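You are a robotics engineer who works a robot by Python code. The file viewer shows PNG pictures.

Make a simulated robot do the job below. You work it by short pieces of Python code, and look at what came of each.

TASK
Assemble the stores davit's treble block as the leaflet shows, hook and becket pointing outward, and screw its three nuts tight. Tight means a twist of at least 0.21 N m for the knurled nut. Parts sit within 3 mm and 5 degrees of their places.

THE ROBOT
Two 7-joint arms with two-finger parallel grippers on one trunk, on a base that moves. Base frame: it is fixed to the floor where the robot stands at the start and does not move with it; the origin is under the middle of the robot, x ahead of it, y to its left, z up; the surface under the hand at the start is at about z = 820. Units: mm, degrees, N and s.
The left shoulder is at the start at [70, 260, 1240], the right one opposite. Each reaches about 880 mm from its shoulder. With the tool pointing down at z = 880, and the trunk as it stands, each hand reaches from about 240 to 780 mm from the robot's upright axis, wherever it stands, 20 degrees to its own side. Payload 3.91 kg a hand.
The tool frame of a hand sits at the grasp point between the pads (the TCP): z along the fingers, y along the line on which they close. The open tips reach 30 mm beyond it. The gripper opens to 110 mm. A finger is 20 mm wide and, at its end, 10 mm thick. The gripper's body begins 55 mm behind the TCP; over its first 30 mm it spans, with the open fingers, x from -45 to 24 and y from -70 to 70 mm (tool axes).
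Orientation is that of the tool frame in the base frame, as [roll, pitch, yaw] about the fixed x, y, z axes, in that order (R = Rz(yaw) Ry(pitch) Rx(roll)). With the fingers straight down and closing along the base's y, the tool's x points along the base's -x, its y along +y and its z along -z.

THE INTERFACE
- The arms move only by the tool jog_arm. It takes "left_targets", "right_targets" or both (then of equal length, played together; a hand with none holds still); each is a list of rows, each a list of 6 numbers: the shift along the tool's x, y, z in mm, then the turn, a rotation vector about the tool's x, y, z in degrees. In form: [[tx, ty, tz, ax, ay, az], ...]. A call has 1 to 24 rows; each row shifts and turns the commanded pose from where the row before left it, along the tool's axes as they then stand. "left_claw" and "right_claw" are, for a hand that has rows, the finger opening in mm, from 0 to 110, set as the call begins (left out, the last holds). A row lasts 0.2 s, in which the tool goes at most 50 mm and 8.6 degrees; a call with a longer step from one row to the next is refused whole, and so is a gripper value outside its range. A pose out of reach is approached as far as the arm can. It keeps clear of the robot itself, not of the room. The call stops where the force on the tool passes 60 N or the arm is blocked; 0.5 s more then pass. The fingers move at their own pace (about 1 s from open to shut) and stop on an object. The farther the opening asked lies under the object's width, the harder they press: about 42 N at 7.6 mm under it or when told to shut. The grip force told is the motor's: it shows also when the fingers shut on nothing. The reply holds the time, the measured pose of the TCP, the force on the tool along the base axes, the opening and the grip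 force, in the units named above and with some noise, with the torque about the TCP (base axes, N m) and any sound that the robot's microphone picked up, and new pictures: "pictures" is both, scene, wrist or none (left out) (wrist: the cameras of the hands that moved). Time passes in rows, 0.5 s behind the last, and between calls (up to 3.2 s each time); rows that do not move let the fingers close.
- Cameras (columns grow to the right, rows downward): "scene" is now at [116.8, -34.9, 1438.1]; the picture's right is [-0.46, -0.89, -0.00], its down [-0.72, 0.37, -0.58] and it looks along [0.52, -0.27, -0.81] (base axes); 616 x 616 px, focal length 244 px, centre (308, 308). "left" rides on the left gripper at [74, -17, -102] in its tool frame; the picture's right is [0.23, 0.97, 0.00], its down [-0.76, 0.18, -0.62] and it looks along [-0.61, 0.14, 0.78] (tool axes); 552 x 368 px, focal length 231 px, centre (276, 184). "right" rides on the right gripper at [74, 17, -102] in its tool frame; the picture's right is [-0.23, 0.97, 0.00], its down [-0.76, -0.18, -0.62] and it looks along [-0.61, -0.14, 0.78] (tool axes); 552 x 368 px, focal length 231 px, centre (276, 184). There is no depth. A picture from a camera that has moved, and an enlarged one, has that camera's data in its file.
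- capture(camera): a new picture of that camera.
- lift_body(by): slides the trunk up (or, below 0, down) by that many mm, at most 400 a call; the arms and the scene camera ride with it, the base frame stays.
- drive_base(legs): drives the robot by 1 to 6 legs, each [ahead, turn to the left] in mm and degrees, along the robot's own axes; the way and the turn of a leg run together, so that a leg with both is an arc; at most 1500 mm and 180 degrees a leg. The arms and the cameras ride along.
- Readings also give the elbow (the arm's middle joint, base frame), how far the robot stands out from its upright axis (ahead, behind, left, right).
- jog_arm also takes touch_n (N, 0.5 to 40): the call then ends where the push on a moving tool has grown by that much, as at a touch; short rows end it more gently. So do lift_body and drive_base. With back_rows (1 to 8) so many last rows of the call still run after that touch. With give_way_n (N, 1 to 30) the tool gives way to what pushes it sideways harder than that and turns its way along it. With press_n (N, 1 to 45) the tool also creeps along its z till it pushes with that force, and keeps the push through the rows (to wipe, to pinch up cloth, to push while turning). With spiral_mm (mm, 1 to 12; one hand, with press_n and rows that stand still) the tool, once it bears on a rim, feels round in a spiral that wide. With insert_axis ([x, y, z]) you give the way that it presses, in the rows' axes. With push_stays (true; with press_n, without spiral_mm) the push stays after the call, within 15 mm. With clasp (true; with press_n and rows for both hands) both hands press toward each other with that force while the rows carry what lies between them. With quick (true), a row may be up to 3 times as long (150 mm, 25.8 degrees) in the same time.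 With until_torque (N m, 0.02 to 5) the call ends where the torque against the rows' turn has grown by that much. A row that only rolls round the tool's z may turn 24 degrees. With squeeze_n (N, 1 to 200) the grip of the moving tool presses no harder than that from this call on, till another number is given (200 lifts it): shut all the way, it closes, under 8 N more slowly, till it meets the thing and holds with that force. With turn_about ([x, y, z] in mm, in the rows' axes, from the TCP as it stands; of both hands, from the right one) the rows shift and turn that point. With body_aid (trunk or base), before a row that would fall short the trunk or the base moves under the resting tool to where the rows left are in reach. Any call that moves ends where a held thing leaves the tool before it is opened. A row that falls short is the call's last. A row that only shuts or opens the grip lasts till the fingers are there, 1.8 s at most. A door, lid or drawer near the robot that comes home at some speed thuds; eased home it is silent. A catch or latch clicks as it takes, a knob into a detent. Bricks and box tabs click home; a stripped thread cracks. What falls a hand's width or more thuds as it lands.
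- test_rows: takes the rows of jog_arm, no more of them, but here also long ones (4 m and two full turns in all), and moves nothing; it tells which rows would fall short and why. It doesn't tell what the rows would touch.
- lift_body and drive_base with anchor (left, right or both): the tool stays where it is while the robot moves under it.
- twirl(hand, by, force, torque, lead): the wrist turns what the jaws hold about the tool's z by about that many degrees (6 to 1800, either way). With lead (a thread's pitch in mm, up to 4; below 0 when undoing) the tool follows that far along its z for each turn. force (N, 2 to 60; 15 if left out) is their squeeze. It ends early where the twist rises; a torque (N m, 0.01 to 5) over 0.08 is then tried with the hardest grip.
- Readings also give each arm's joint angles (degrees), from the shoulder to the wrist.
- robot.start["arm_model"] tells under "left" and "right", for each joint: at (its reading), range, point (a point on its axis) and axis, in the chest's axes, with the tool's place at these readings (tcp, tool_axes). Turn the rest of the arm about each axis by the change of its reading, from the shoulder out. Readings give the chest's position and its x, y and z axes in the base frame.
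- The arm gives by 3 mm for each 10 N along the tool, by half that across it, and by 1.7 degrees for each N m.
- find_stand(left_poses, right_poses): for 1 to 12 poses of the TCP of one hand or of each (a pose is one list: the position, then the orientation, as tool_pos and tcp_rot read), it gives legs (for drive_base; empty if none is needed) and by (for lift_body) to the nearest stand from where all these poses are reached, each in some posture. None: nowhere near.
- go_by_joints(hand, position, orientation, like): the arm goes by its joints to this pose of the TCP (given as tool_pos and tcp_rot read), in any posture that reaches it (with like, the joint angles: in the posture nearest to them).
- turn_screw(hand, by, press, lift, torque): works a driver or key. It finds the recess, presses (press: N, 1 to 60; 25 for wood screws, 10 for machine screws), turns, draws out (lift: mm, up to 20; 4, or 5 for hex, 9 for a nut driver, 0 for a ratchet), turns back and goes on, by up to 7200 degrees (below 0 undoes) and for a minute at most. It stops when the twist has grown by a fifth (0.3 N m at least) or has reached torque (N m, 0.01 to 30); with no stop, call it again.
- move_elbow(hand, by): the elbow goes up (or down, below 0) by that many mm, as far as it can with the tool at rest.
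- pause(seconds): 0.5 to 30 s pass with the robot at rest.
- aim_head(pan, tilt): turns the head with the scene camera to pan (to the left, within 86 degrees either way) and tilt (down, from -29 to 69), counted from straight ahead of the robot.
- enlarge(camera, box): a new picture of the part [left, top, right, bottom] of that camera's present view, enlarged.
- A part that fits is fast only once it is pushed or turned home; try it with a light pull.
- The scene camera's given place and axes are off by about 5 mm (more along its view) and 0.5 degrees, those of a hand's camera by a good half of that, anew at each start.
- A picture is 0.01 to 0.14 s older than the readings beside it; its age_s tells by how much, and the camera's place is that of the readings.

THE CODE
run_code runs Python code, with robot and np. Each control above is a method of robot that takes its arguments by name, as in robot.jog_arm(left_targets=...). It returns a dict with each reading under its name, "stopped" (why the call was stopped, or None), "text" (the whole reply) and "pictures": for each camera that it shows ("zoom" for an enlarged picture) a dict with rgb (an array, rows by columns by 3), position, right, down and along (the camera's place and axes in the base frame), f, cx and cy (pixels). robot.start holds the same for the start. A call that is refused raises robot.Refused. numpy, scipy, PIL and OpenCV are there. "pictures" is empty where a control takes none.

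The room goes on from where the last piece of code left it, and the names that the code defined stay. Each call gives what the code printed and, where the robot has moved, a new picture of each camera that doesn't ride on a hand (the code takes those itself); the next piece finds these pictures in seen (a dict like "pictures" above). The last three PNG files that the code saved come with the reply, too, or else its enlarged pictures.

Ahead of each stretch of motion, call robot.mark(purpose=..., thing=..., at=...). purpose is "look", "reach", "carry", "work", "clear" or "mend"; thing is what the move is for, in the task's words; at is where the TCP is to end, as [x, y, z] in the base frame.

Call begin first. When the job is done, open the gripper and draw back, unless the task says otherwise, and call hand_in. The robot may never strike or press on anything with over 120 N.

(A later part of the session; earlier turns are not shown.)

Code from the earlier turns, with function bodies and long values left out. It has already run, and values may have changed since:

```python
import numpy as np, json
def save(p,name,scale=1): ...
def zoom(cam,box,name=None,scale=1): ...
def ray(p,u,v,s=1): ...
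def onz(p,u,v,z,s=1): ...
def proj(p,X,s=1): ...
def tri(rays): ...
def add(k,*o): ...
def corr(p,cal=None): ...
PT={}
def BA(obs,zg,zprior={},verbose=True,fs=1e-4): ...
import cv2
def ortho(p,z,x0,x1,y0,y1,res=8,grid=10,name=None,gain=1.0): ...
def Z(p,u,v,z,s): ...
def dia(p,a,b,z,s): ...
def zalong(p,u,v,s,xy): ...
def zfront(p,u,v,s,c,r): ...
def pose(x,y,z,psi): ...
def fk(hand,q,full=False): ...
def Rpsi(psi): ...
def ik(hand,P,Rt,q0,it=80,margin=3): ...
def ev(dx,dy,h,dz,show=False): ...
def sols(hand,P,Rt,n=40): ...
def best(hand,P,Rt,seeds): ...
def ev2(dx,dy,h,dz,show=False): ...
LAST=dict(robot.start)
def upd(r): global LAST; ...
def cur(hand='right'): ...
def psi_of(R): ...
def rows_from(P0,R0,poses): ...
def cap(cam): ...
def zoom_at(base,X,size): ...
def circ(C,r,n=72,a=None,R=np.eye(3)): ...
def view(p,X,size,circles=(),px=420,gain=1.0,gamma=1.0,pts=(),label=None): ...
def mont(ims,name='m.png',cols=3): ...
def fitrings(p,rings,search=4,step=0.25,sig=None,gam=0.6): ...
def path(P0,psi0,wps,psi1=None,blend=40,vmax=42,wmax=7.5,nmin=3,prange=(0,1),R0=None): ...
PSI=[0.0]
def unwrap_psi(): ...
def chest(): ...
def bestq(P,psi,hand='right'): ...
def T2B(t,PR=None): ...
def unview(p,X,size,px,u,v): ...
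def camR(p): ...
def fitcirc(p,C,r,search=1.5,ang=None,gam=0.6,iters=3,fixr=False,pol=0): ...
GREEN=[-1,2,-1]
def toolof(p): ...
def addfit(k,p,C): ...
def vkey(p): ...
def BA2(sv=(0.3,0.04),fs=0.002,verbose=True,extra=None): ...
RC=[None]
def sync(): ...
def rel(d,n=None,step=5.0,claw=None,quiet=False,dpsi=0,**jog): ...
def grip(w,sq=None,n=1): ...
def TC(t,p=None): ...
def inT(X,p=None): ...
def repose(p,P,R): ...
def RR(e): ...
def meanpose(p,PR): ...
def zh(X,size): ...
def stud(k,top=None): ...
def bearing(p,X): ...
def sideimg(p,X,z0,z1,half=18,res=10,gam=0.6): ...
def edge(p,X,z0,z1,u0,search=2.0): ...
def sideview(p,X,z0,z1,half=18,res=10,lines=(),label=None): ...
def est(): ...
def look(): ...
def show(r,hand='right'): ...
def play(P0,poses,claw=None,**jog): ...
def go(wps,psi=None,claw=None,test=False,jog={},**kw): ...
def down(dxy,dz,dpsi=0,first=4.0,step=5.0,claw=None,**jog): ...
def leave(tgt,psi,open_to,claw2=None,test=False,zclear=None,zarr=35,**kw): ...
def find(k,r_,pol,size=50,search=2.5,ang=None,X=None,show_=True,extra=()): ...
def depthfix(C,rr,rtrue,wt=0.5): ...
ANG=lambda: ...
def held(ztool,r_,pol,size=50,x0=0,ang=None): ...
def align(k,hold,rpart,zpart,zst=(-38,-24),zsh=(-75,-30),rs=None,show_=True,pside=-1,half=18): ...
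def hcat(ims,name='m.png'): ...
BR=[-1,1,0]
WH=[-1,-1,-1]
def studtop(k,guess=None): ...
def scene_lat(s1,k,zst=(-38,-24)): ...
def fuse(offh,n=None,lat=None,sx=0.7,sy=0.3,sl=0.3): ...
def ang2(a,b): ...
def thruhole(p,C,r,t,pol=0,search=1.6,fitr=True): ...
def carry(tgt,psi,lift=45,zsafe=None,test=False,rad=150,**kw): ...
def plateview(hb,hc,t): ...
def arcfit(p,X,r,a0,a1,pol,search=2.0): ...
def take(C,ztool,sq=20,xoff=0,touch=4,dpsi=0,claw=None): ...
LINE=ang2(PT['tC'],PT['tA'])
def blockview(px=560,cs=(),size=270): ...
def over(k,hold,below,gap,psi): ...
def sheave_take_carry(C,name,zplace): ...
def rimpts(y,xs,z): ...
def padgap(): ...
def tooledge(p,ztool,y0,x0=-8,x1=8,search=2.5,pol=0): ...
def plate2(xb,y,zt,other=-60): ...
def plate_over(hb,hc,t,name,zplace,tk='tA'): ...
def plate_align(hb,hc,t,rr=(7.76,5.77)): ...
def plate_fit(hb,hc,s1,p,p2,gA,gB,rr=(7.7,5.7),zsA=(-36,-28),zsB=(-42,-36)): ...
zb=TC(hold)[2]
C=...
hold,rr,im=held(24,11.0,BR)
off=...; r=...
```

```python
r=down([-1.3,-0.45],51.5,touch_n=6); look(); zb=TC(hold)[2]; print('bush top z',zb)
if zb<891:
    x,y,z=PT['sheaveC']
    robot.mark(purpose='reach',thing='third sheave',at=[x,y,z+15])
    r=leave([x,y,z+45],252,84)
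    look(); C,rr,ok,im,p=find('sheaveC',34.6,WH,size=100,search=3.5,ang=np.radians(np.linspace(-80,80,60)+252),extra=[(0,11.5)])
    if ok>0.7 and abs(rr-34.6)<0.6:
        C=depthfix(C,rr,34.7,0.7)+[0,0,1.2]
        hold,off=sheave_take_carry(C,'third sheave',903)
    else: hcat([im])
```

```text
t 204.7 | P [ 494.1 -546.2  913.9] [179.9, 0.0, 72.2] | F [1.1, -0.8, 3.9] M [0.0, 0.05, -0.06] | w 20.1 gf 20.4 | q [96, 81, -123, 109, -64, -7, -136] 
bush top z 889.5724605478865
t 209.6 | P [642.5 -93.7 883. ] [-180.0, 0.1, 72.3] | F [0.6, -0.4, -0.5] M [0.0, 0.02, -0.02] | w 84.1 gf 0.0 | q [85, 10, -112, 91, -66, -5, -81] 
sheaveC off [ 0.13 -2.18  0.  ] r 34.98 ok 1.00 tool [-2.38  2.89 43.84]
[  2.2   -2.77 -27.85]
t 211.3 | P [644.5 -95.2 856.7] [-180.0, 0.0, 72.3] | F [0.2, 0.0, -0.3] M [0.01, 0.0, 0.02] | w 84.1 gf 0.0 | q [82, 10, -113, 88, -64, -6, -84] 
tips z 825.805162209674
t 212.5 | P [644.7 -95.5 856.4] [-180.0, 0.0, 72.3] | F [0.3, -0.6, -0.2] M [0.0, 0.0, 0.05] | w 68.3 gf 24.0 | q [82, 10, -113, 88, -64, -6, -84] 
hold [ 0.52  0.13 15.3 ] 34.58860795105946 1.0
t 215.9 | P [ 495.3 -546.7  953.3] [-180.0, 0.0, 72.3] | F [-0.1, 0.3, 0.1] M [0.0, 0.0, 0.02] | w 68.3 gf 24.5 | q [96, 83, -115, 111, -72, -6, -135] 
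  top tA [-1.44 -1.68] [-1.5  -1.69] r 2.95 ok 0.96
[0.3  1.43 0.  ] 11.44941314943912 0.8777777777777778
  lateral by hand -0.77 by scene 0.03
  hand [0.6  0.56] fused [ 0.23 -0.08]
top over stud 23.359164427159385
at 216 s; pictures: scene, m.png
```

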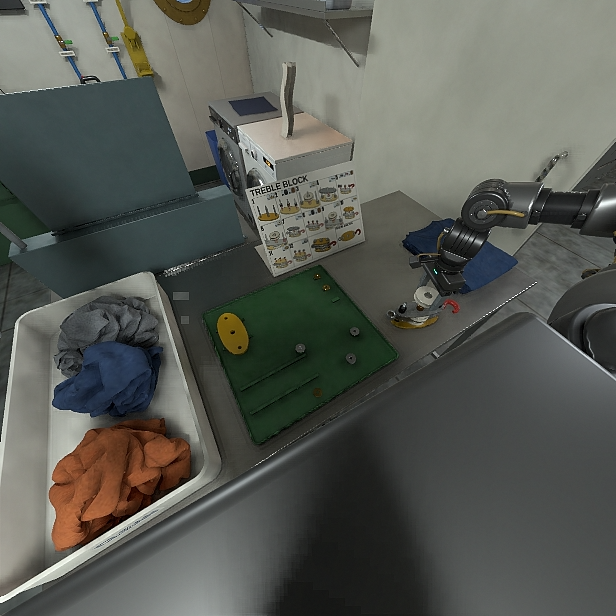

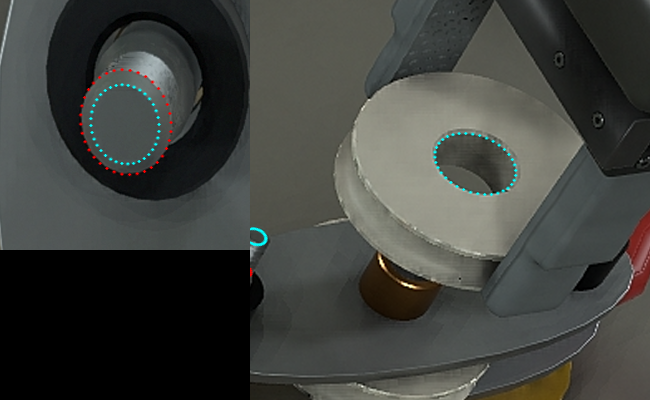

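```python
r=down([-0.3,-0.1],50.3,first=3,touch_n=6); look(); zb=TC(hold)[2]; print('sheave top z',zb)
if zb<891:
    x,y,z=PT['yb']; ps=ang2(PT['ya'],PT['yc'])+180
    robot.mark(purpose='reach',thing='yellow top plate',at=[x,y,z+22])
    leave([x,y-1,z+47],ps,89,test=True)
    r=leave([x,y-1,z+47],ps,89)
    look(); p=zh(PT['yb'],50); p2=zh(PT['yc'],50); YG=[1.5,0.3,-0.5]
    Cb,r1,o1=thruhole(p,PT['yb'],7.5,8,YG,search=3); Cb,r1,o1=thruhole(p,Cb,7.5,8,YG)
    Cc,r2,o2=thruhole(p2,PT['yc'],5.5,8,YG,search=3); Cc,r2,o2=thruhole(p2,Cc,5.5,8,YG)
    print(inT(Cb),r1,o1,inT(Cc),r2,o2,np.linalg.norm(Cb-Cc),ang2(Cb,Cc))
    pz=zh(Cb,140); o=ortho(pz,835,Cb[0]-30,Cb[0]+30,Cb[1]-60,Cb[1]+70,5,gain=1.6)
    hcat([view(p,Cb,30,[(Cb,r1),(Cb-[0,0,8],r1,(255,0,0))],px=280,gamma=0.7),view(p2,Cc,30,[(Cc,r2),(Cc-[0,0,8],r2,(255,0,0))],px=280,gamma=0.7),o])
```

```text
t 218.6 | P [ 495.7 -546.5  905.1] [179.9, 0.1, 72.3] | F [-0.8, -1.1, 3.8] M [-0.04, 0.03, 0.01] | w 68.3 gf 23.9 | q [88, 80, -118, 107, -62, -8, -137] 
sheave top z 889.9666515621229
19 every row is in reach
t 223.9 | P [707.1   0.5 883.8] [179.9, 0.1, 3.1] | F [-0.5, -0.2, -0.7] M [0.0, 0.01, 0.0] | w 88.7 gf 0.0 | q [82, -7, -113, 57, -67, 5, -25] 
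[-0.22 -0.05 45.75] 7.680671161798375 1.0 [59.88  0.11 45.72] 5.628616807266966 1.0 60.102867931771414 2.885307823388538
at 224 s; pictures: scene, m.png
```

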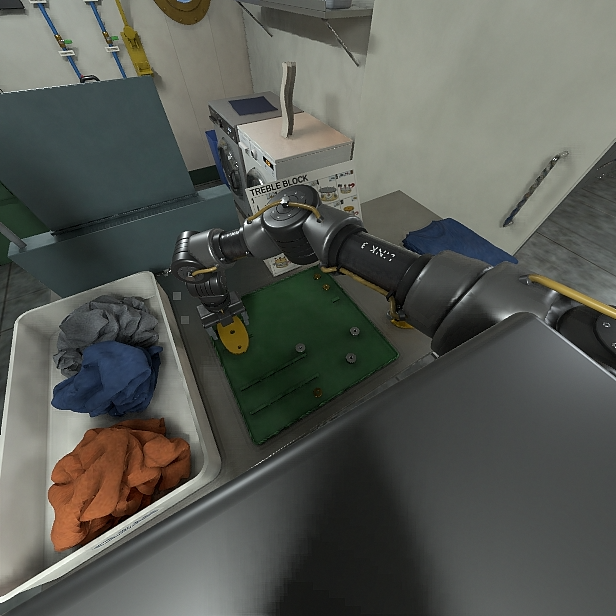

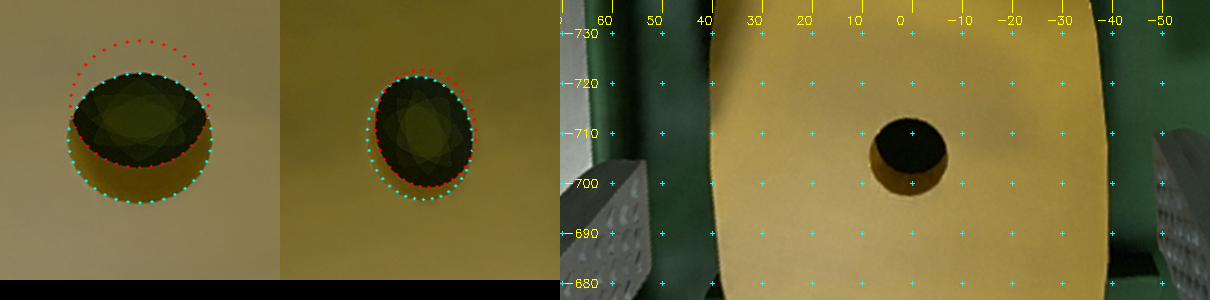

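```python
r=take(Cb,22.8,sq=42)
def yholes(z):
    look(); p=zh(TC([0,0,z]),50); p2=zh(TC([60,0,z]),50); hb=np.array([0,0,z]);hc=np.array([60,0,z])
    for it in range(2):
        Cb,r1,o1=thruhole(p,TC(hb),7.6,8,YG); Cc,r2,o2=thruhole(p2,TC(hc),5.6,8,YG); L=np.linalg.norm(Cb-Cc); o=corr(RC[0])['position']
        hb,hc=inT(o+(Cb-o)*60/L),inT(o+(Cc-o)*60/L)
    print(hb,r1,o1,hc,r2,o2,L); return hb,hc
if 75<LAST['right_gripper_width']<81:
    hb,hc=yholes(22.8)
    plate_over(hb,hc,8.5,'yellow top plate',920)
    s1,p,p2=plate_align(hb,hc,8,rr=(7.6,5.6))
```

```text
take [ -0.22  -0.01 -22.95]
t 225.4 | P [706.2   0.2 860.5] [179.9, 0.1, 3.2] | F [-0.1, 0.1, -1.3] M [0.01, -0.01, 0.0] | w 88.7 gf 0.1 | q [79, -8, -114, 54, -65, 4, -26] 
t 226.4 | P [706.3  -0.  860.4] [179.8, 0.0, 3.1] | F [1.5, -0.5, 1.0] M [-0.12, 0.09, 0.15] | w 77.5 gf 42.1 | q [79, -8, -114, 54, -65, 4, -26] 
[ 0.57 -0.14 22.01] 7.682613870331923 1.0 [60.57  0.02 22.01] 5.62916135237473 1.0 60.01430948994059
psi 252.01906364337373
t 230.8 | P [ 498.7 -544.7  951.9] [179.9, 0.0, 72.1] | F [0.3, 0.8, -5.0] M [-0.02, -0.01, 0.03] | w 77.5 gf 42.3 | q [100, 82, -120, 111, -70, -6, -134] 
holes now [ 0.66 -0.13 22.01] 7.683524629308643 1.0 [60.58 -0.02 22.01] 5.664466398966937 0.8333333333333334
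by poses B [ 1.5   0.25 15.75] A [ 1.54  0.4  15.87]
at 231 s; pictures: scene, m.png
```

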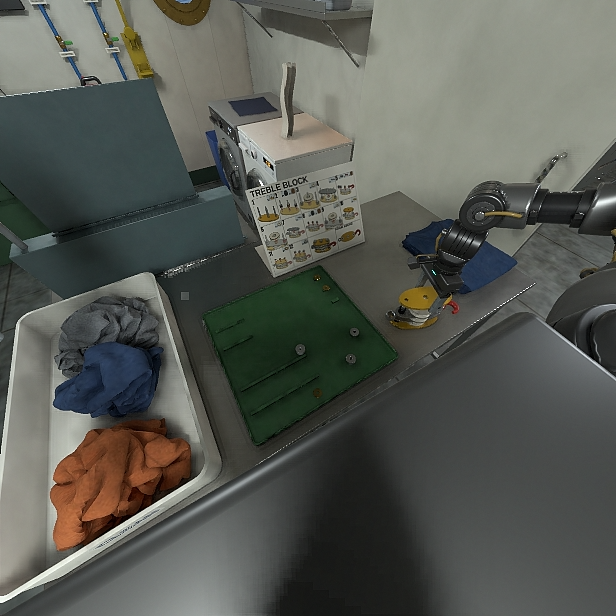

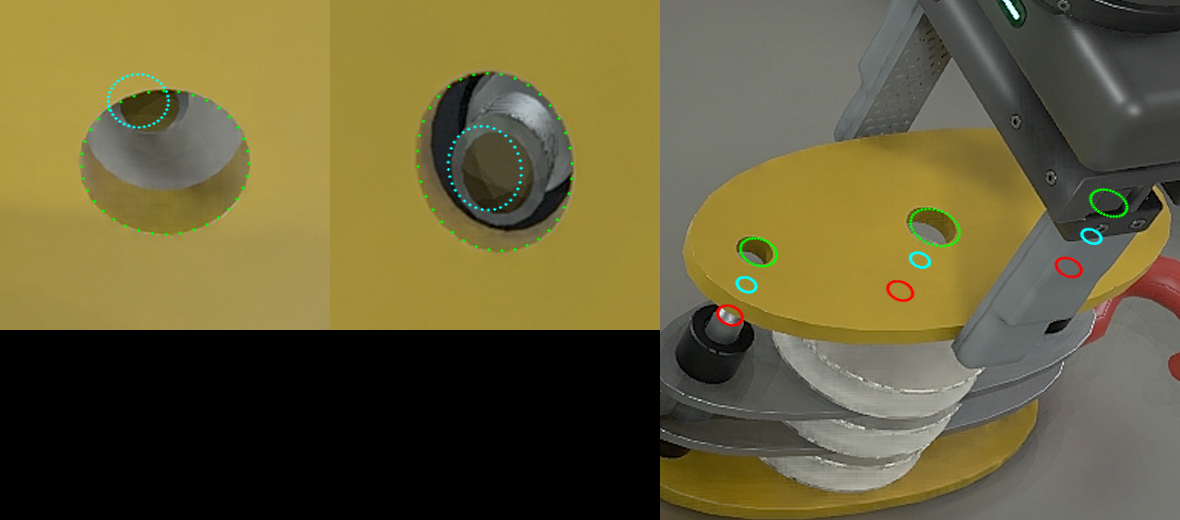

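```python
Hb,Hc=TC(hb),TC(hc)
Ta,ra,oa=fitcirc(p2,PT['tA']+[-1.05,-0.9,0],3.0,search=0.6,pol=[0,0.3,1],fixr=True)
Tb,rb,ob=fitcirc(p,PT['tB']+[-1.0,-0.9,0],3.0,search=0.7,pol=[0,0.3,1],ang=np.radians(np.linspace(180,330,50)),fixr=True)
oA=(Hc-Ta)[:2];oB=(Hb-Tb)[:2]; print(oA,oa,oB,ob)
Sa,r1,o1=fitcirc(s1,Hc,5.65,pol=1,search=1.5); Sb,r2,o2=fitcirc(s1,Hb,7.65,pol=1,search=1.5)
for k,S_,us,o in(('tA',Sa,0.33,oA),('tB',Sb,0.43,oB)):
    n=bearing(s1,PT[k])[1]; print(k,'lat scene %.2f hand %.2f'%((S_-PT[k])[:2]@n-us,o@n))
hcat([view(p,Hb,30,[(Tb,3)],px=240,gamma=0.7),view(p2,Hc,24,[(Ta,3)],px=240,gamma=0.7),view(s1,Sa,30,[(Sa,r1)],px=240),view(s1,Sb,30,[(Sb,r2)],px=240)])
```

```text
[2.71 1.64] 1.0 [2.69 1.66] 1.0
tA lat scene -3.11 hand -3.17
tB lat scene -3.10 hand -3.14
at 231 s; pictures: m.png
```

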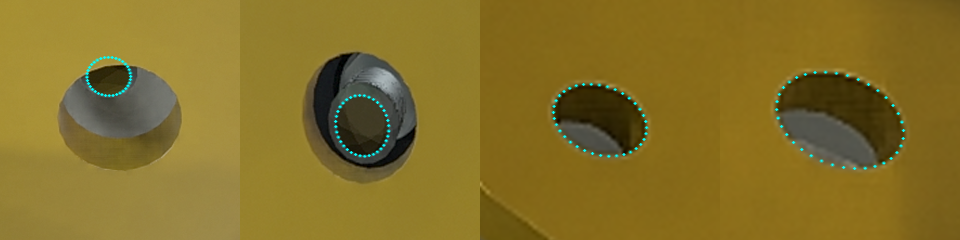

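```python
r=down([-2.7,-1.65],34.2,first=4.5,touch_n=8); look(); zb=TC(hb)[2]; print('top plate z',zb)
WB=[-1,1,0]
def findw(k):
    look(); p=zh(PT[k],50); b,s=fitrings(p,[(PT[k],11.6),(PT[k],4.3)],search=4)
    C,rr,ok=fitcirc(p,PT[k]+b,11.6,pol=WB,search=1.0,ang=np.radians(np.linspace(-100,100,60)+PSI[0])); C2,r2,ok2=fitcirc(p,PT[k]+b,4.3,pol=0,search=0.8)
    print(k,inT(C),rr,ok,inT(C2),r2,ok2)
    return C,rr,ok,view(p,C,45,[(C,rr),(C2,r2,(255,0,0))],px=400,gamma=0.7)
if zb<900:
    x,y,z=PT['w2']
    robot.mark(purpose='reach',thing='first washer',at=[x,y,z+27])
    r=leave([x,y,z+50],272.9,88)
    C,rr,ok,im=findw('w2')
    im2,sb=blockview(600)
    hcat([im,im2])
```

```text
t 233.1 | P [ 493.9 -546.7  920. ] [179.7, 0.1, 72.2] | F [2.1, 1.1, -4.8] M [-0.04, -0.05, -0.03] | w 77.5 gf 42.5 | q [94, 81, -122, 108, -63, -8, -136] STOP: stopped in row 7 (right hand): the force on the tool changed by as much as was asked; the commanded pose now l
top plate z 898.0454904179336
t 237.0 | P [ 734.4 -349.1  883.1] [179.9, 0.2, 93.1] | F [-0.5, -0.7, 1.0] M [-0.03, -0.03, -0.03] | w 88.3 gf 0.0 | q [85, 32, -117, 70, -60, 5, -142] 
w2 [-0.87 -0.86 49.75] 11.93152959578889 0.9166666666666666 [-0.92 -0.9  49.75] 4.432269549163831 0.9666666666666667
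at 237 s; pictures: scene, m.png
```

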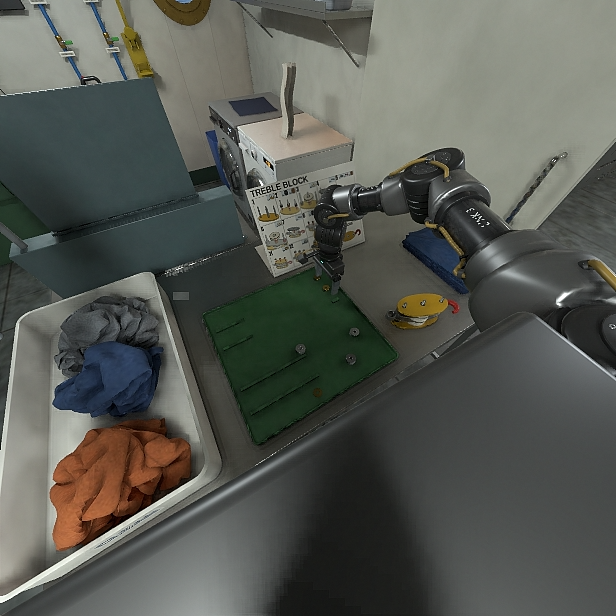

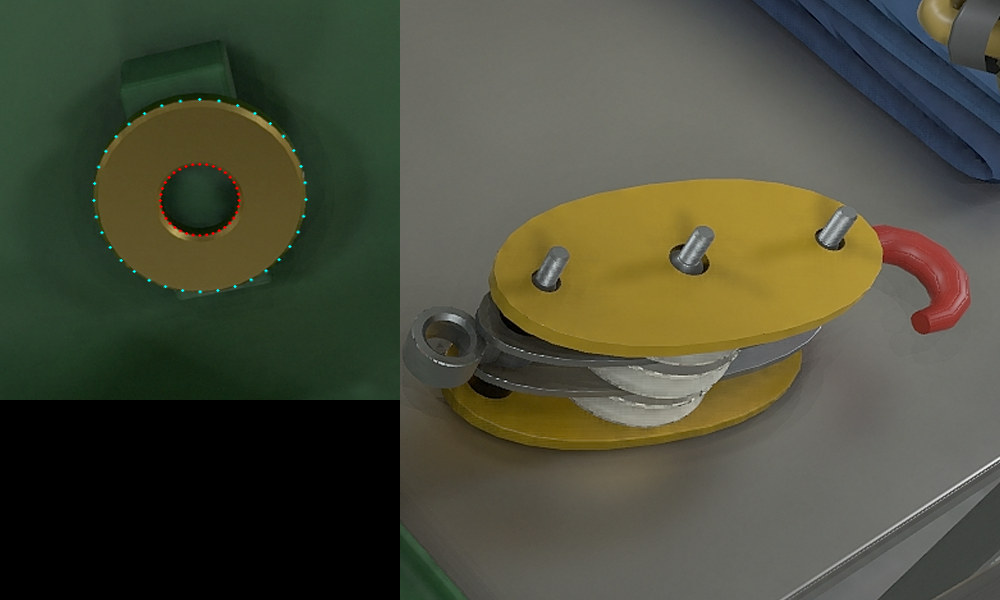

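```python
def hookcheck():
    sc=cap('scene'); u=np.array([np.cos(np.radians(LINE)),np.sin(np.radians(LINE)),0]); v=np.array([-u[1],u[0],0])
    A=PT['tA'].copy(); Cc_=PT['tC'].copy()
    E=A+u*30.3; E[2]=865.5; pe=zoom_at(sc,E,90)
    Ce,re,ok=fitcirc(pe,E,14.6,pol=0,search=1.5,ang=np.radians(np.linspace(-100,100,60)+LINE)); Ci,ri,ok2=fitcirc(pe,E,10.8,pol=0,search=1.2)
    print('eye',Ce-E,re,ok,Ci-E,ri,ok2,'angle off',ang2(A,Ce)-LINE,ang2(A,Ci)-LINE)
    zc=857.6; O=np.array([Cc_[0],Cc_[1],zc]); ph=zoom_at(sc,O-u*50,100)
    ims=[view(pe,E,70,[(Ce,re),(Ci,ri,(255,0,0))],px=400,gamma=0.7)]
    q=corr(ph); X=O-u*50; size=100; px=560; im=view(ph,X,size,px=px,gamma=0.7)
    c=proj(q,X); s=px/(size*q['f']/((X-q['position'])@q['along']))
    # tube model as on the leaflet: bow centre 52 out, radius 21
    for t in np.linspace(130,-96,14):
        rr_=np.interp(t,[-96,0,130],[5.2,8.2,8.2]); P=O-u*(52+21*np.cos(np.radians(t)))-v*21*np.sin(np.radians(t))
        w=(proj(q,P)-c)*s+px/2; cv2.circle(im,(int(w[0]),int(w[1])),int(rr_*px/size) if t>-96 else 2,(0,255,255),1)
    ims.append(im); hcat(ims); return ph,X,O,u,v
ph,Xh,O,u,v=hookcheck()
```

```text
eye [-0.46  0.15  0.  ] 15.089705065549843 0.6333333333333333 [-0.18 -0.12  0.  ] 10.98476137822132 0.8777777777777778 angle off 0.9169428018063712 0.2627720226788739
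at 237 s; pictures: m.png
```

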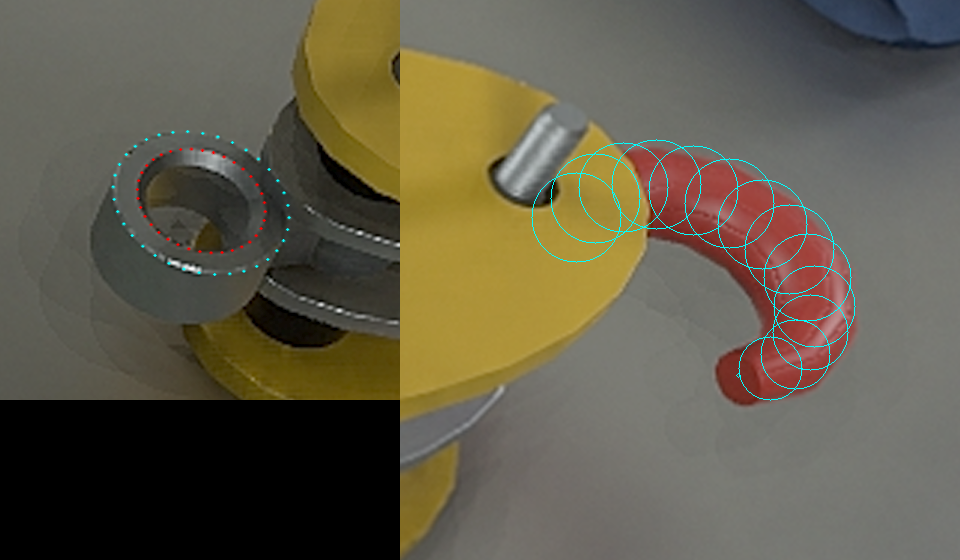

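```python
def heldw(z0,r_=12.0):
    look(); p=zh(TC([0,0,z0]),50); X=TC([0,-0.15,z0]); b,s=fitrings(p,[(X,11.7),(X,4.4)],search=2)
    a=np.radians(np.r_[np.linspace(-65,-20,20),np.linspace(20,65,20),np.linspace(-20,20,15),np.linspace(125,235,30)]+PSI[0])
    C,rr,ok=fitcirc(p,X+b,11.8,pol=0,search=0.7,ang=a); C2,r2,ok2=fitcirc(p,X+b,4.4,pol=0,search=0.7)
    print('held',inT(C),'%.2f %.2f'%(rr,ok),inT(C2),'%.2f %.2f'%(r2,ok2))
    return inT(C),inT(C2),view(p,C,40,[(C,rr),(C2,r2,(255,0,0))],px=330,gamma=0.7)
def top_align(k,hold,nb,rpart,rhole,extra=()):
    look(); sc=cap('scene'); X=PT[k]; s1=zoom_at(sc,X,80); H=TC(hold); ims=[]
    if nb:
        dN,im1=studtop(nb); offh=(H-X-dN)[:2]; print('  by',nb,offh)
    else: dN=np.array([-1.5,-1,0]); offh=(H-X-dN)[:2]
    p=zh(TC(hold+[0,0,8]),45)
    ims.append(view(p,TC(hold+[0,0,8]),40,[(H,rhole,(0,255,0)),(X+dN,3),(X+dN-[0,0,1],4,(255,0,0)),(X+dN-[0,0,15],4,(255,0,0))],px=400,gamma=0.7))
    ims.append(sideview(s1,X,X[2]-22,X[2]+28,half=20,res=8))
    us=[edge(s1,X,X[2]-9,X[2]-4,s*4+0.3,1.5) for s in(-1,1)]; n=bearing(s1,X)[1]
    print('  scene stud',us,'part by poses',(H-X)[:2]@n,'height',H[2]-X[2])
    return offh,s1,p,ims,(us[0][0]+us[1][0])/2,n,H
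r=take(depthfix(C,rr,12.0,0.7),26.3,sq=15,claw=36)
hold,hh,im=heldw(26.3)
if 20<LAST['right_gripper_width']<25:
    robot.mark(purpose='carry',thing='first washer',at=[477.5,-602,928])
    r=carry(over('tC',hold,3,7,252),252,lift=35)
    offh,s1,p,ims,us,n,H=top_align('tC',hold,'tB',12,4.4)
    Cs,rs_,ok=fitcirc(s1,H+[1.3,0.6,0],11.9,pol=0,search=1.8,ang=np.radians(np.linspace(-30,150,50))); print(Cs-H,rs_,ok,'lat',(Cs-PT['tC'])[:2]@n-us,'hand',offh@n)
    hcat([im]+ims+[view(s1,H,40,[(Cs,rs_)],px=260,gamma=0.8)])
```

```text
take [ -0.81  -1.27 -24.05]
t 238.4 | P [ 734.5 -349.5  858.5] [179.9, 0.2, 93.1] | F [0.4, 0.5, -0.1] M [-0.03, 0.02, 0.0] | w 35.5 gf 0.0 | q [82, 31, -117, 67, -58, 5, -143] 
t 240.1 | P [ 734.1 -349.7  858.3] [-180.0, 0.2, 93.1] | F [-0.4, 0.6, -0.6] M [-0.01, -0.01, 0.0] | w 23.6 gf 11.9 | q [82, 31, -117, 67, -58, 5, -143] 
held [-0.1  -0.33 26.3 ] 12.01 0.89 [-0.16 -0.26 26.3 ] 4.49 0.93
t 243.2 | P [ 477.8 -602.3  951.9] [179.9, 0.0, 72.4] | F [-0.2, -0.1, -0.3] M [0.0, -0.02, 0.03] | w 23.6 gf 12.5 | q [100, 88, -118, 103, -71, -4, -148] 
  top tB [-2.36 -0.76] [-2.42 -0.75] r 2.98 ok 1.00
  by tB [1.69 0.03]
  scene stud [(-2.725000000000016, 0.7438610792160034), (3.1749999999999603, 1.2689557075500488)] part by poses 0.9325096317243878 height 10.3027209151727
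[2.14 0.04 0.  ] 12.208704212108305 0.58 lat -1.315905916050728 hand -1.5941140163677978
at 243 s; pictures: scene, m.png
```

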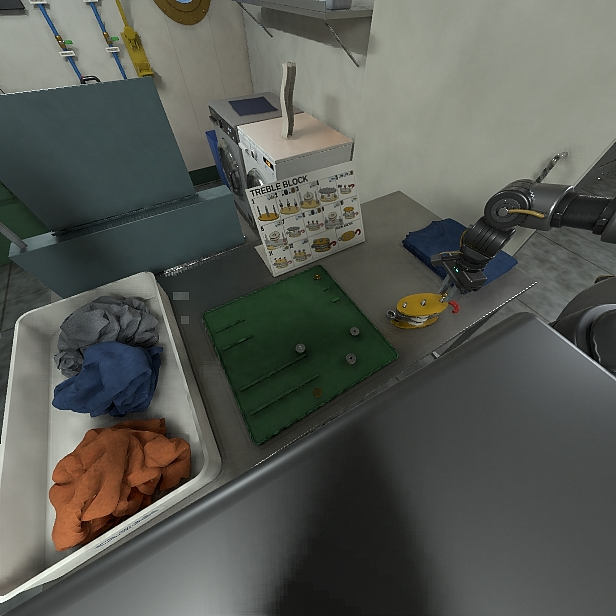

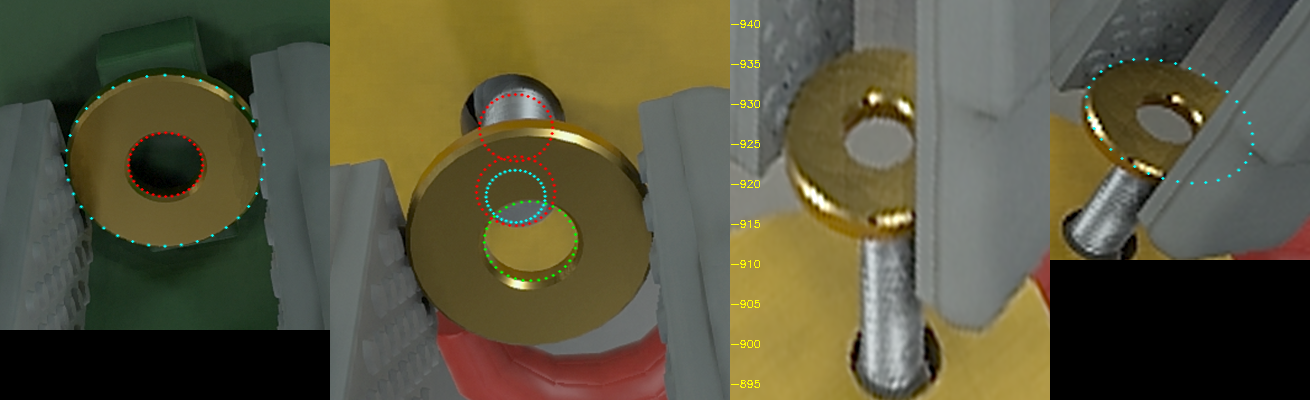

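```python
r=down([-1.55,0.1],22,first=4,step=4.5,touch_n=4); look(); zb=TC(hold)[2]; print('washer top z',zb)
if zb<906:
    x,y,z=PT['w1']
    robot.mark(purpose='reach',thing='second washer',at=[x,y,z+27])
    r=leave([x-0.5,y-1,z+48],272.9,36)
    C,rr,ok,im0=findw('w1'); im2,sb=blockview(400)
    if ok>0.7 and abs(rr-12)<0.35:
        r=take(depthfix(C,rr,12.0,0.7),27.0,sq=15)
        hold,hh,im=heldw(27.0)
        if 20<LAST['right_gripper_width']<25:
            robot.mark(purpose='carry',thing='second washer',at=[496,-545,928])
            r=carry(over('tB',hold,3,7,252),252,lift=35)
            offh,s1,p,ims,us,n,H=top_align('tB',hold,'tA',12,4.4)
            e=edge(s1,H,H[2]-2,H[2],-12-1.8,2.2); print('left edge',e,'lat',(H-PT['tB'])[:2]@n+e[0]+12-0.35,'hand',offh@n)
            hcat([im2]+ims)
    else: hcat([im0,im2])
```

```text
t 245.0 | P [ 477.  -602.9  931. ] [179.9, 0.0, 72.4] | F [-0.4, -0.3, 0.0] M [0.0, 0.01, 0.0] | w 23.6 gf 12.7 | q [96, 87, -120, 102, -67, -4, -148] STOP: stopped in row 5 (right hand): the force on the tool changed by as much as was asked; the commanded pose now l
washer top z 904.5450681846179
t 248.9 | P [ 794.  -344.1  881.3] [179.9, 0.1, 93.0] | F [-0.1, -0.5, 0.5] M [0.02, -0.01, -0.01] | w 36.3 gf 0.2 | q [83, 21, -121, 46, -60, 17, -151] 
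w1 [-2.42 -0.34 48.18] 11.913611605089693 0.8666666666666667 [-2.39 -0.42 48.18] 4.458403796387095 0.9888888888888889
take [ -0.24  -2.85 -21.92]
t 250.4 | P [ 794.2 -346.8  858.2] [179.9, 0.2, 93.0] | F [0.0, 0.7, 0.0] M [0.02, 0.0, -0.01] | w 36.3 gf 0.1 | q [81, 20, -122, 42, -58, 18, -152] 
t 251.9 | P [ 793.1 -346.3  858.1] [179.9, 0.2, 93.0] | F [0.9, -0.6, -0.4] M [-0.02, -0.03, -0.01] | w 23.4 gf 12.9 | q [80, 20, -122, 42, -58, 18, -152] 
held [-0.22 -0.3  27.  ] 11.97 0.87 [-0.22 -0.24 27.  ] 4.52 0.94
t 254.7 | P [ 494.5 -546.2  952.3] [-180.0, 0.1, 72.1] | F [-0.7, -0.1, 0.7] M [0.01, -0.02, 0.02] | w 23.4 gf 12.0 | q [94, 83, -113, 111, -72, -6, -135] 
  top tA [0.4  1.08] [0.98 1.48] r 3.31 ok 0.61
  by tA [-2.7  -2.65]
  scene stud [(-3.025000000000015, 1.1840288639068604), (3.1249999999999614, 1.5168516635894775)] part by poses 2.0538871132405827 height 9.52485191162782
left edge (-13.374999999999934, 0.5757323503494263) lat 0.32888711324064845 hand 3.5482847293656263
at 255 s; pictures: scene, m.png
```

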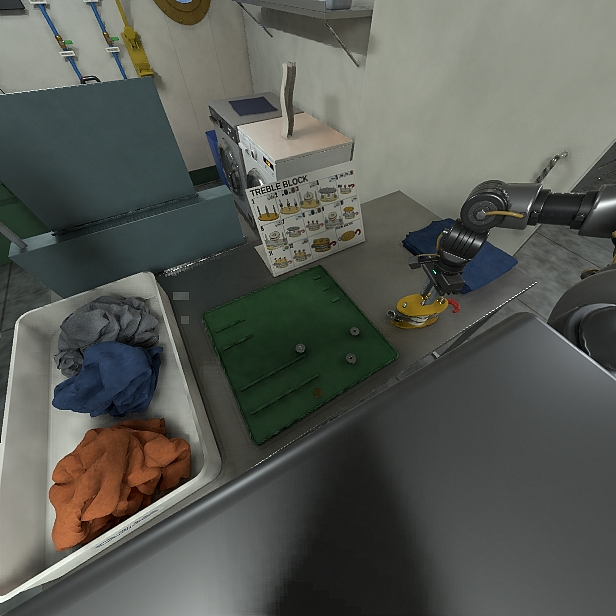

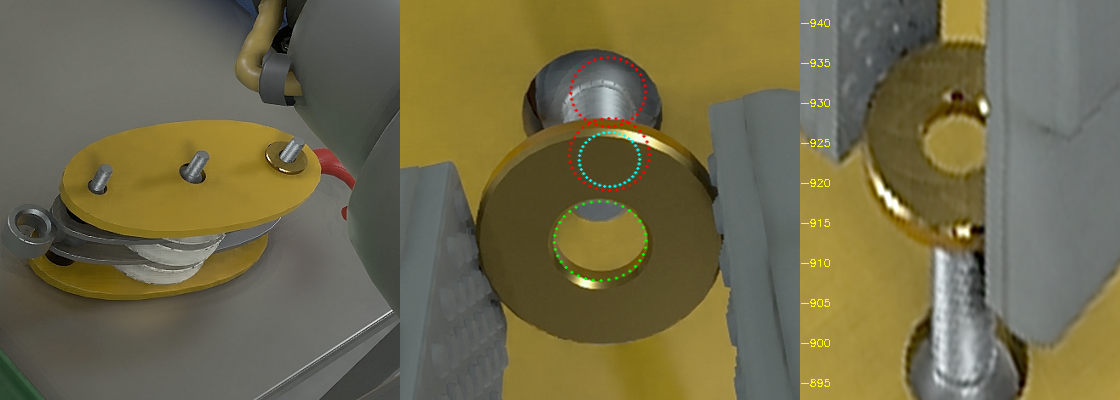

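```python
def studtop(k,guess=(-1.8,-0.9,0),search=1.6):
    X=PT[k]+np.array(guess); p=zh(X,40); b,s=fitrings(p,[(X,3.0),(X-[0,0,1],4.0)],search=search,step=0.15,sig=1.0)
    C,rr,ok=fitcirc(p,X+b,3.0,search=0.4,pol=0)
    print('  top',k,(X+b-PT[k])[:2],(C-PT[k])[:2],'r %.2f ok %.2f'%(rr,ok))
    if ok<0.5: C=X+b
    return C-PT[k],view(p,C,22,[(C,3.0),(C-[0,0,1],4.0,(255,0,0))],px=250,gamma=0.8)
dN,im1=studtop('tA'); X=PT['tB']; offh=(H-X-dN)[:2]; print(offh,offh@n)
hcat([im1,view(p,TC(hold+[0,0,8]),40,[(H,4.5,(0,255,0)),(X+dN,3),(X+dN-[0,0,1],4,(255,0,0)),(X+dN-[0,0,15],4,(255,0,0))],px=400,gamma=0.7)])
```

```text
top tA [-1.88 -1.25] [-1.91 -1.27] r 2.96 ok 0.88
[0.18 0.1 ] -0.20839935542946839
at 255 s; pictures: m.png
```

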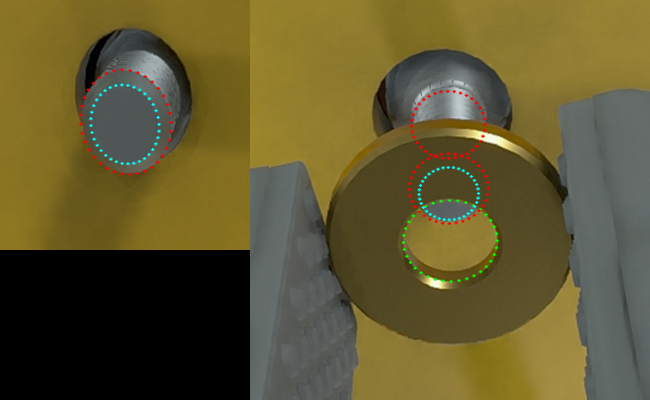

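```python
r=down([0.0,0.0],20.8,first=4,step=4.5,touch_n=4); look(); zb=TC(hold)[2]; print('washer top z',zb)
if zb<906:
    x,y,z=PT['w3']
    robot.mark(purpose='reach',thing='third washer',at=[x,y,z+29])
    leave([x,y,z+48],182.9,36,test=True)
    r=leave([x,y,z+48],182.9,36)
    C,rr,ok,im0=findw('w3'); im2,sb=blockview(400)
    hcat([im0,im2])
```

```text
t 256.1 | P [ 495.5 -547.   930.1] [-179.9, 0.2, 72.1] | F [-0.7, -0.4, -0.6] M [0.03, 0.01, 0.0] | w 23.4 gf 12.0 | q [91, 82, -114, 109, -67, -7, -136] 
washer top z 903.259846677662
14 every row is in reach
t 259.8 | P [ 428.7 -145.6  871.7] [-180.0, -0.1, 3.0] | F [1.5, -0.2, 0.3] M [-0.01, 0.0, 0.03] | w 36.3 gf 0.0 | q [82, 8, -128, 133, -64, -32, 26] 
w3 [ 1.68  0.36 47.95] 11.998942386025597 0.85 [ 1.42  0.29 47.95] 4.4287202830817565 1.0
at 260 s; pictures: scene, m.png
```

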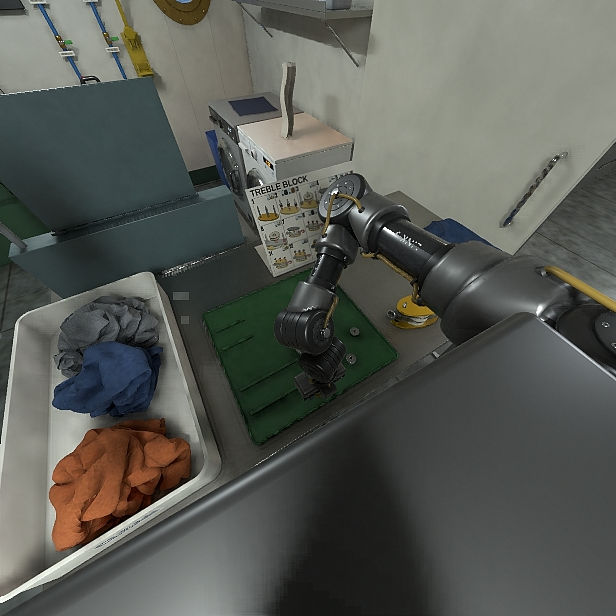

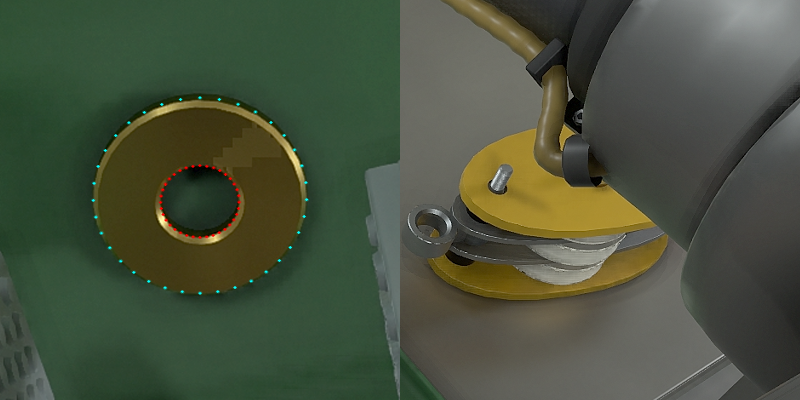

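```python
d=C-TC([-0.9,-0.25,47.95]); print(d)
r=down(d[:2],18.5,first=5,step=4.5,touch_n=8)
if r['right_wrist_force'][2]<1.2 and not r['stopped']:
    r=down([0,0],1.0,first=1.0)
r=grip(0,sq=20)
hold,hh,im=heldw(30.2)
hcat([im])
```

```text
[ 2.6  -0.47  0.  ]
t 261.0 | P [ 431.4 -145.9  854.1] [-180.0, -0.1, 3.0] | F [0.7, -0.2, 0.5] M [-0.02, -0.02, 0.02] | w 36.3 gf 0.0 | q [77, 11, -126, 129, -66, -33, 22] 
t 261.6 | P [ 429.7 -146.3  855.2] [-180.0, -0.1, 3.1] | F [1.1, -0.7, 4.6] M [0.03, 0.01, -0.07] | w 36.2 gf 0.0 | q [77, 11, -126, 129, -66, -33, 22] 
t 263.0 | P [ 429.8 -145.9  855.2] [-180.0, 0.0, 3.1] | F [0.7, 1.8, 3.9] M [-0.03, -0.03, 0.0] | w 22.7 gf 20.2 | q [77, 11, -126, 129, -66, -33, 21] 
held [-2.34 -0.32 30.2 ] 12.01 0.94 [-2.43 -0.23 30.2 ] 4.45 1.00
at 263 s; pictures: scene, m.png
```

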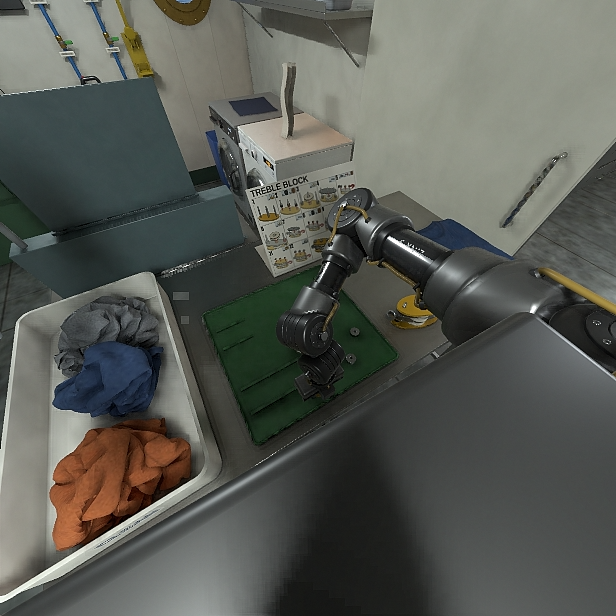

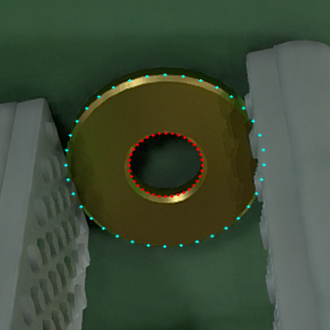

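```python
BIAS=np.array([-0.9,0.6,0])
robot.mark(purpose='carry',thing='third washer',at=[515,-488,930])
r=carry(over('tA',hold,2.2,7,72),72,lift=40)
hold2,hh,im=heldw(30.2)
look(); H=TC(hold2); dN,im1=studtop('tB',guess=(-0.6,0.4,0)); X=PT['tA']; offh=(H-X-dN)[:2]
sc=cap('scene'); s1=zoom_at(sc,X,80); n=bearing(s1,X)[1]; e=edge(s1,H,H[2]-2,H[2],-12-0.3,2.2)
print(offh,'height',H[2]-X[2],'lat scene',(H-X)[:2]@n+e[0]+12-0.3,'hand',offh@n)
p=zh(TC(hold2+[0,0,8]),45)
hcat([im1,view(p,TC(hold2+[0,0,8]),40,[(H,4.5,(0,255,0)),(X+dN,3),(X+dN-[0,0,1],4,(255,0,0)),(X+dN-[0,0,15],4,(255,0,0))],px=400,gamma=0.7),sideview(s1,X,X[2]-22,X[2]+28,half=20,res=8)])
```

```text
t 267.2 | P [ 515.3 -490.4  953.2] [-179.9, -0.1, -107.9] | F [-0.2, 0.8, -0.1] M [0.0, 0.06, 0.02] | w 22.3 gf 20.0 | q [99, 75, -122, 116, -68, -7, 56] 
held [-2.38 -0.27 30.2 ] 12.05 0.89 [-2.37 -0.27 30.2 ] 4.52 0.84
  top tB [-0.33  0.79] [-0.27  0.8 ] r 2.98 ok 1.00
[ 1.29 -0.91] height 8.101377555785803 lat scene 0.7321358978595487 hand -0.7007178062791657
at 267 s; pictures: scene, m.png
```

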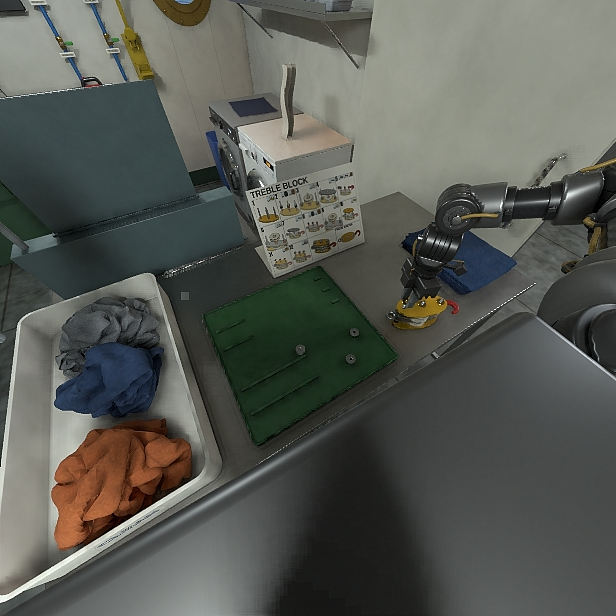

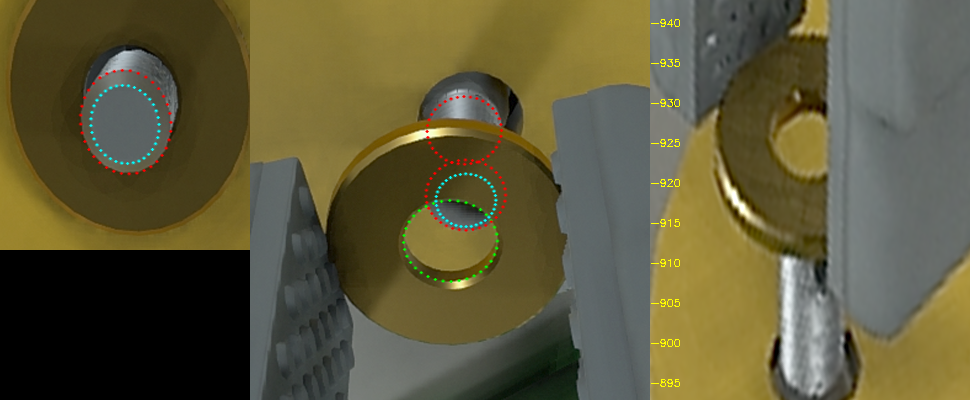

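```python
r=down([-1.15,1.15],23.0,first=3.5,step=4.5,touch_n=4); look(); zb=TC(hold2)[2]; print('washer top z',zb)
X=PT['tA']+dN; pt=zh(X-[0,0,6],30); imt=view(pt,X-[0,0,6],26,px=420,gamma=0.8)
def findn(k):
    look(); p=zh(PT[k],55); b,s=fitrings(p,[(PT[k],14.0),(PT[k],4.3)],search=4)
    C,rr,ok=fitcirc(p,PT[k]+b,14.1,pol=-1,search=1.0); C2,r2,ok2=fitcirc(p,PT[k]+b,4.4,pol=0,search=0.8)
    print(k,inT(C),rr,ok,inT(C2),r2,ok2)
    return C,rr,ok,view(p,C,45,[(C,rr),(C2,r2,(255,0,0))],px=420,gamma=0.7)
if zb<903:
    x,y,z=PT['nut1']
    robot.mark(purpose='reach',thing='first nut',at=[x,y,z+23])
    r=leave([x,y,z+47],252,42,wmax=8.3,test=True)
hcat([imt])
```

```text
t 268.8 | P [ 513.7 -489.2  929.9] [-180.0, 0.1, -107.9] | F [0.2, 2.5, 0.0] M [0.07, 0.02, -0.01] | w 21.6 gf 20.5 | q [95, 74, -122, 114, -64, -9, 55] 
washer top z 899.9476832511691
26 every row is in reach
at 269 s; pictures: scene, m.png
```

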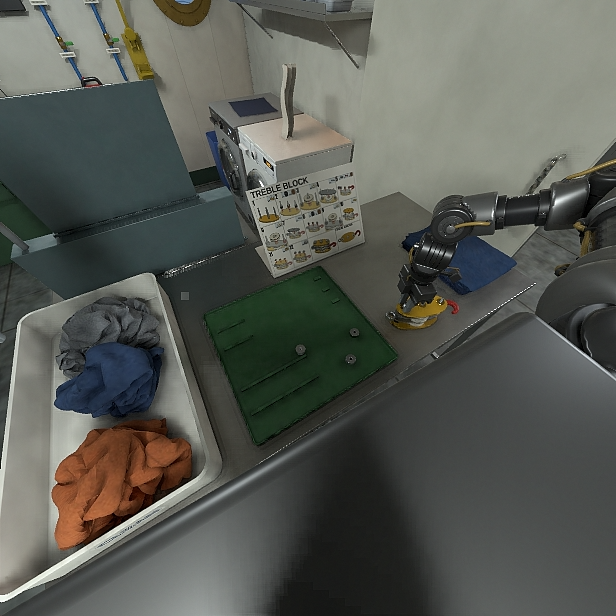

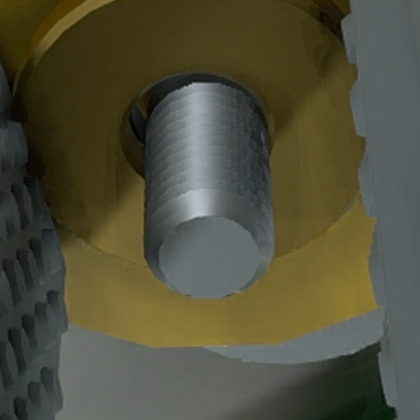

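```python
x,y,z=PT['nut1']
r=leave([x,y,z+47],162,42)
C,rr,ok,im0=findn('nut1'); im2,sb=blockview(500)
hcat([im0,im2])
```

```text
t 273.1 | P [ 536.9 -335.8  883.5] [179.8, 0.2, -17.8] | F [0.0, 0.4, 0.2] M [-0.01, 0.03, 0.05] | w 41.7 gf 0.0 | q [85, 49, -122, 118, -59, -18, -7] 
nut1 [-0.68  0.54 48.14] 14.174165205772873 0.5444444444444444 [-0.57  0.45 48.14] 4.295030503112272 0.8444444444444444
at 273 s; pictures: scene, m.png
```

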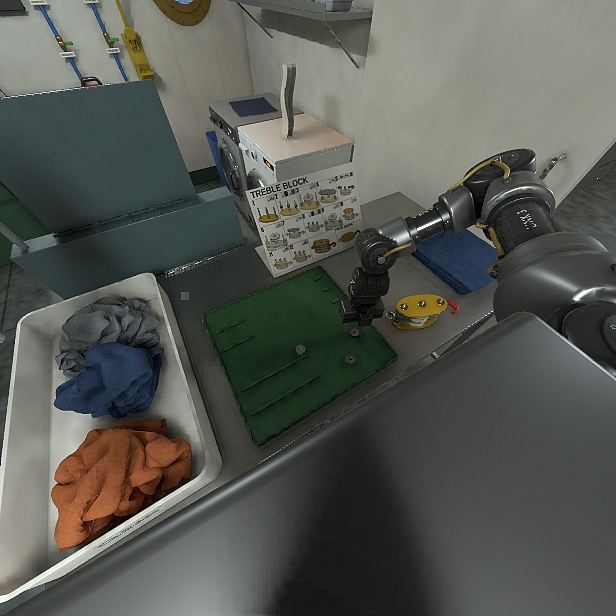

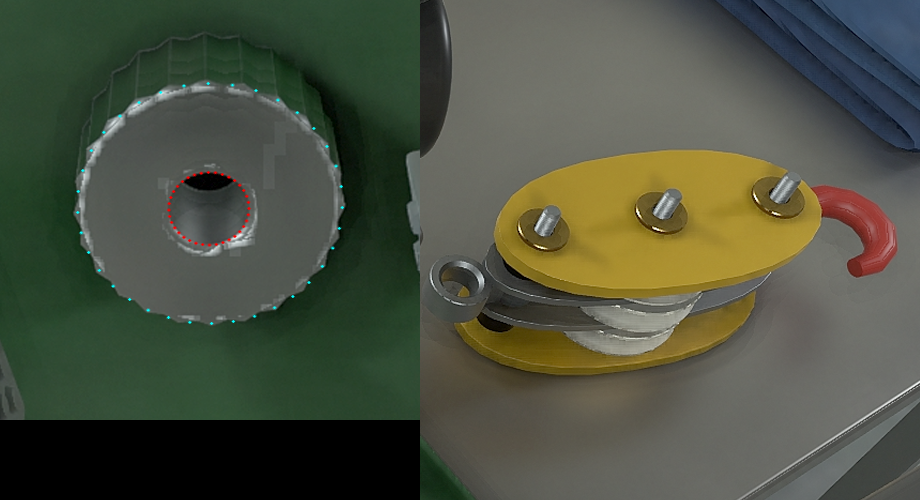

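```python
AX=np.array([-0.95,-0.28])
def nut_take(C):
    d=C-TC([AX[0],AX[1],22.0]); print('take',d)
    r=down(d[:2],-d[2],touch_n=4,first=5)
    return grip(0,sq=25)
def heldn(z0=22.0):
    look(); X=TC([AX[0],AX[1],z0]); p=zh(X,55); b,s=fitrings(p,[(X,14.0),(X,4.3)],search=2.5)
    a=np.radians(np.r_[np.linspace(-70,70,60),np.linspace(125,235,40)]+PSI[0])
    C,rr,ok=fitcirc(p,X+b,14.1,pol=0,search=0.9,ang=a); C2,r2,ok2=fitcirc(p,X+b,4.3,pol=0,search=0.7)
    print('held',inT(C),'%.2f %.2f'%(rr,ok),inT(C2),'%.2f %.2f'%(r2,ok2))
    return inT(C),inT(C2),view(p,C,45,[(C,rr),(C2,r2,(255,0,0))],px=360,gamma=0.7)
r=nut_take(C)
hold,hh,im=heldn()
BIAS=np.array([-1.9,-0.3,0])
if 25<LAST['right_gripper_width']<30:
    robot.mark(purpose='carry',thing='first nut',at=[496,-545,948])
    r=carry(over('tB',hold,13,6,252),252,lift=40)
    look(); H=TC(hold); dN,im1=studtop('tA'); X=PT['tB']; offh=(H-X-dN)[:2]
    sc=cap('scene'); s1=zoom_at(sc,X,80); n=bearing(s1,X)[1]
    print(offh,'height',H[2]-X[2],'hand lat',offh@n,'pose lat',(H-X)[:2]@n)
    hcat([im,im1,sideview(s1,X,X[2]-22,X[2]+36,half=20,res=10)])
```

```text
take [ -0.08  -0.93 -26.13]
t 274.7 | P [ 536.  -337.5  855.8] [179.8, 0.2, -17.9] | F [-0.6, 0.3, 0.0] M [0.0, -0.03, 0.02] | w 41.7 gf 0.0 | q [81, 48, -122, 114, -56, -20, -10] 
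t 276.1 | P [ 535.2 -337.9  855.7] [179.7, 0.2, -17.9] | F [-1.1, -0.5, -0.3] M [0.02, 0.02, -0.01] | w 27.8 gf 23.5 | q [81, 48, -122, 114, -56, -20, -10] 
held [-1.03 -0.25 22.  ] 14.17 0.62 [-0.85 -0.27 22.  ] 4.37 0.69
t 279.8 | P [ 496.5 -545.1  955.2] [-180.0, 0.2, 72.0] | F [0.7, 0.1, 0.3] M [0.04, 0.02, 0.02] | w 27.8 gf 23.7 | q [102, 82, -122, 111, -71, -5, -134] 
  top tA [-1.58 -1.25] [-1.66 -1.26] r 2.97 ok 0.92
[1.4  0.91] height 18.886618736360447 hand lat -1.6510942414123506 pose lat 0.3790137258269425
at 280 s; pictures: scene, m.png
```

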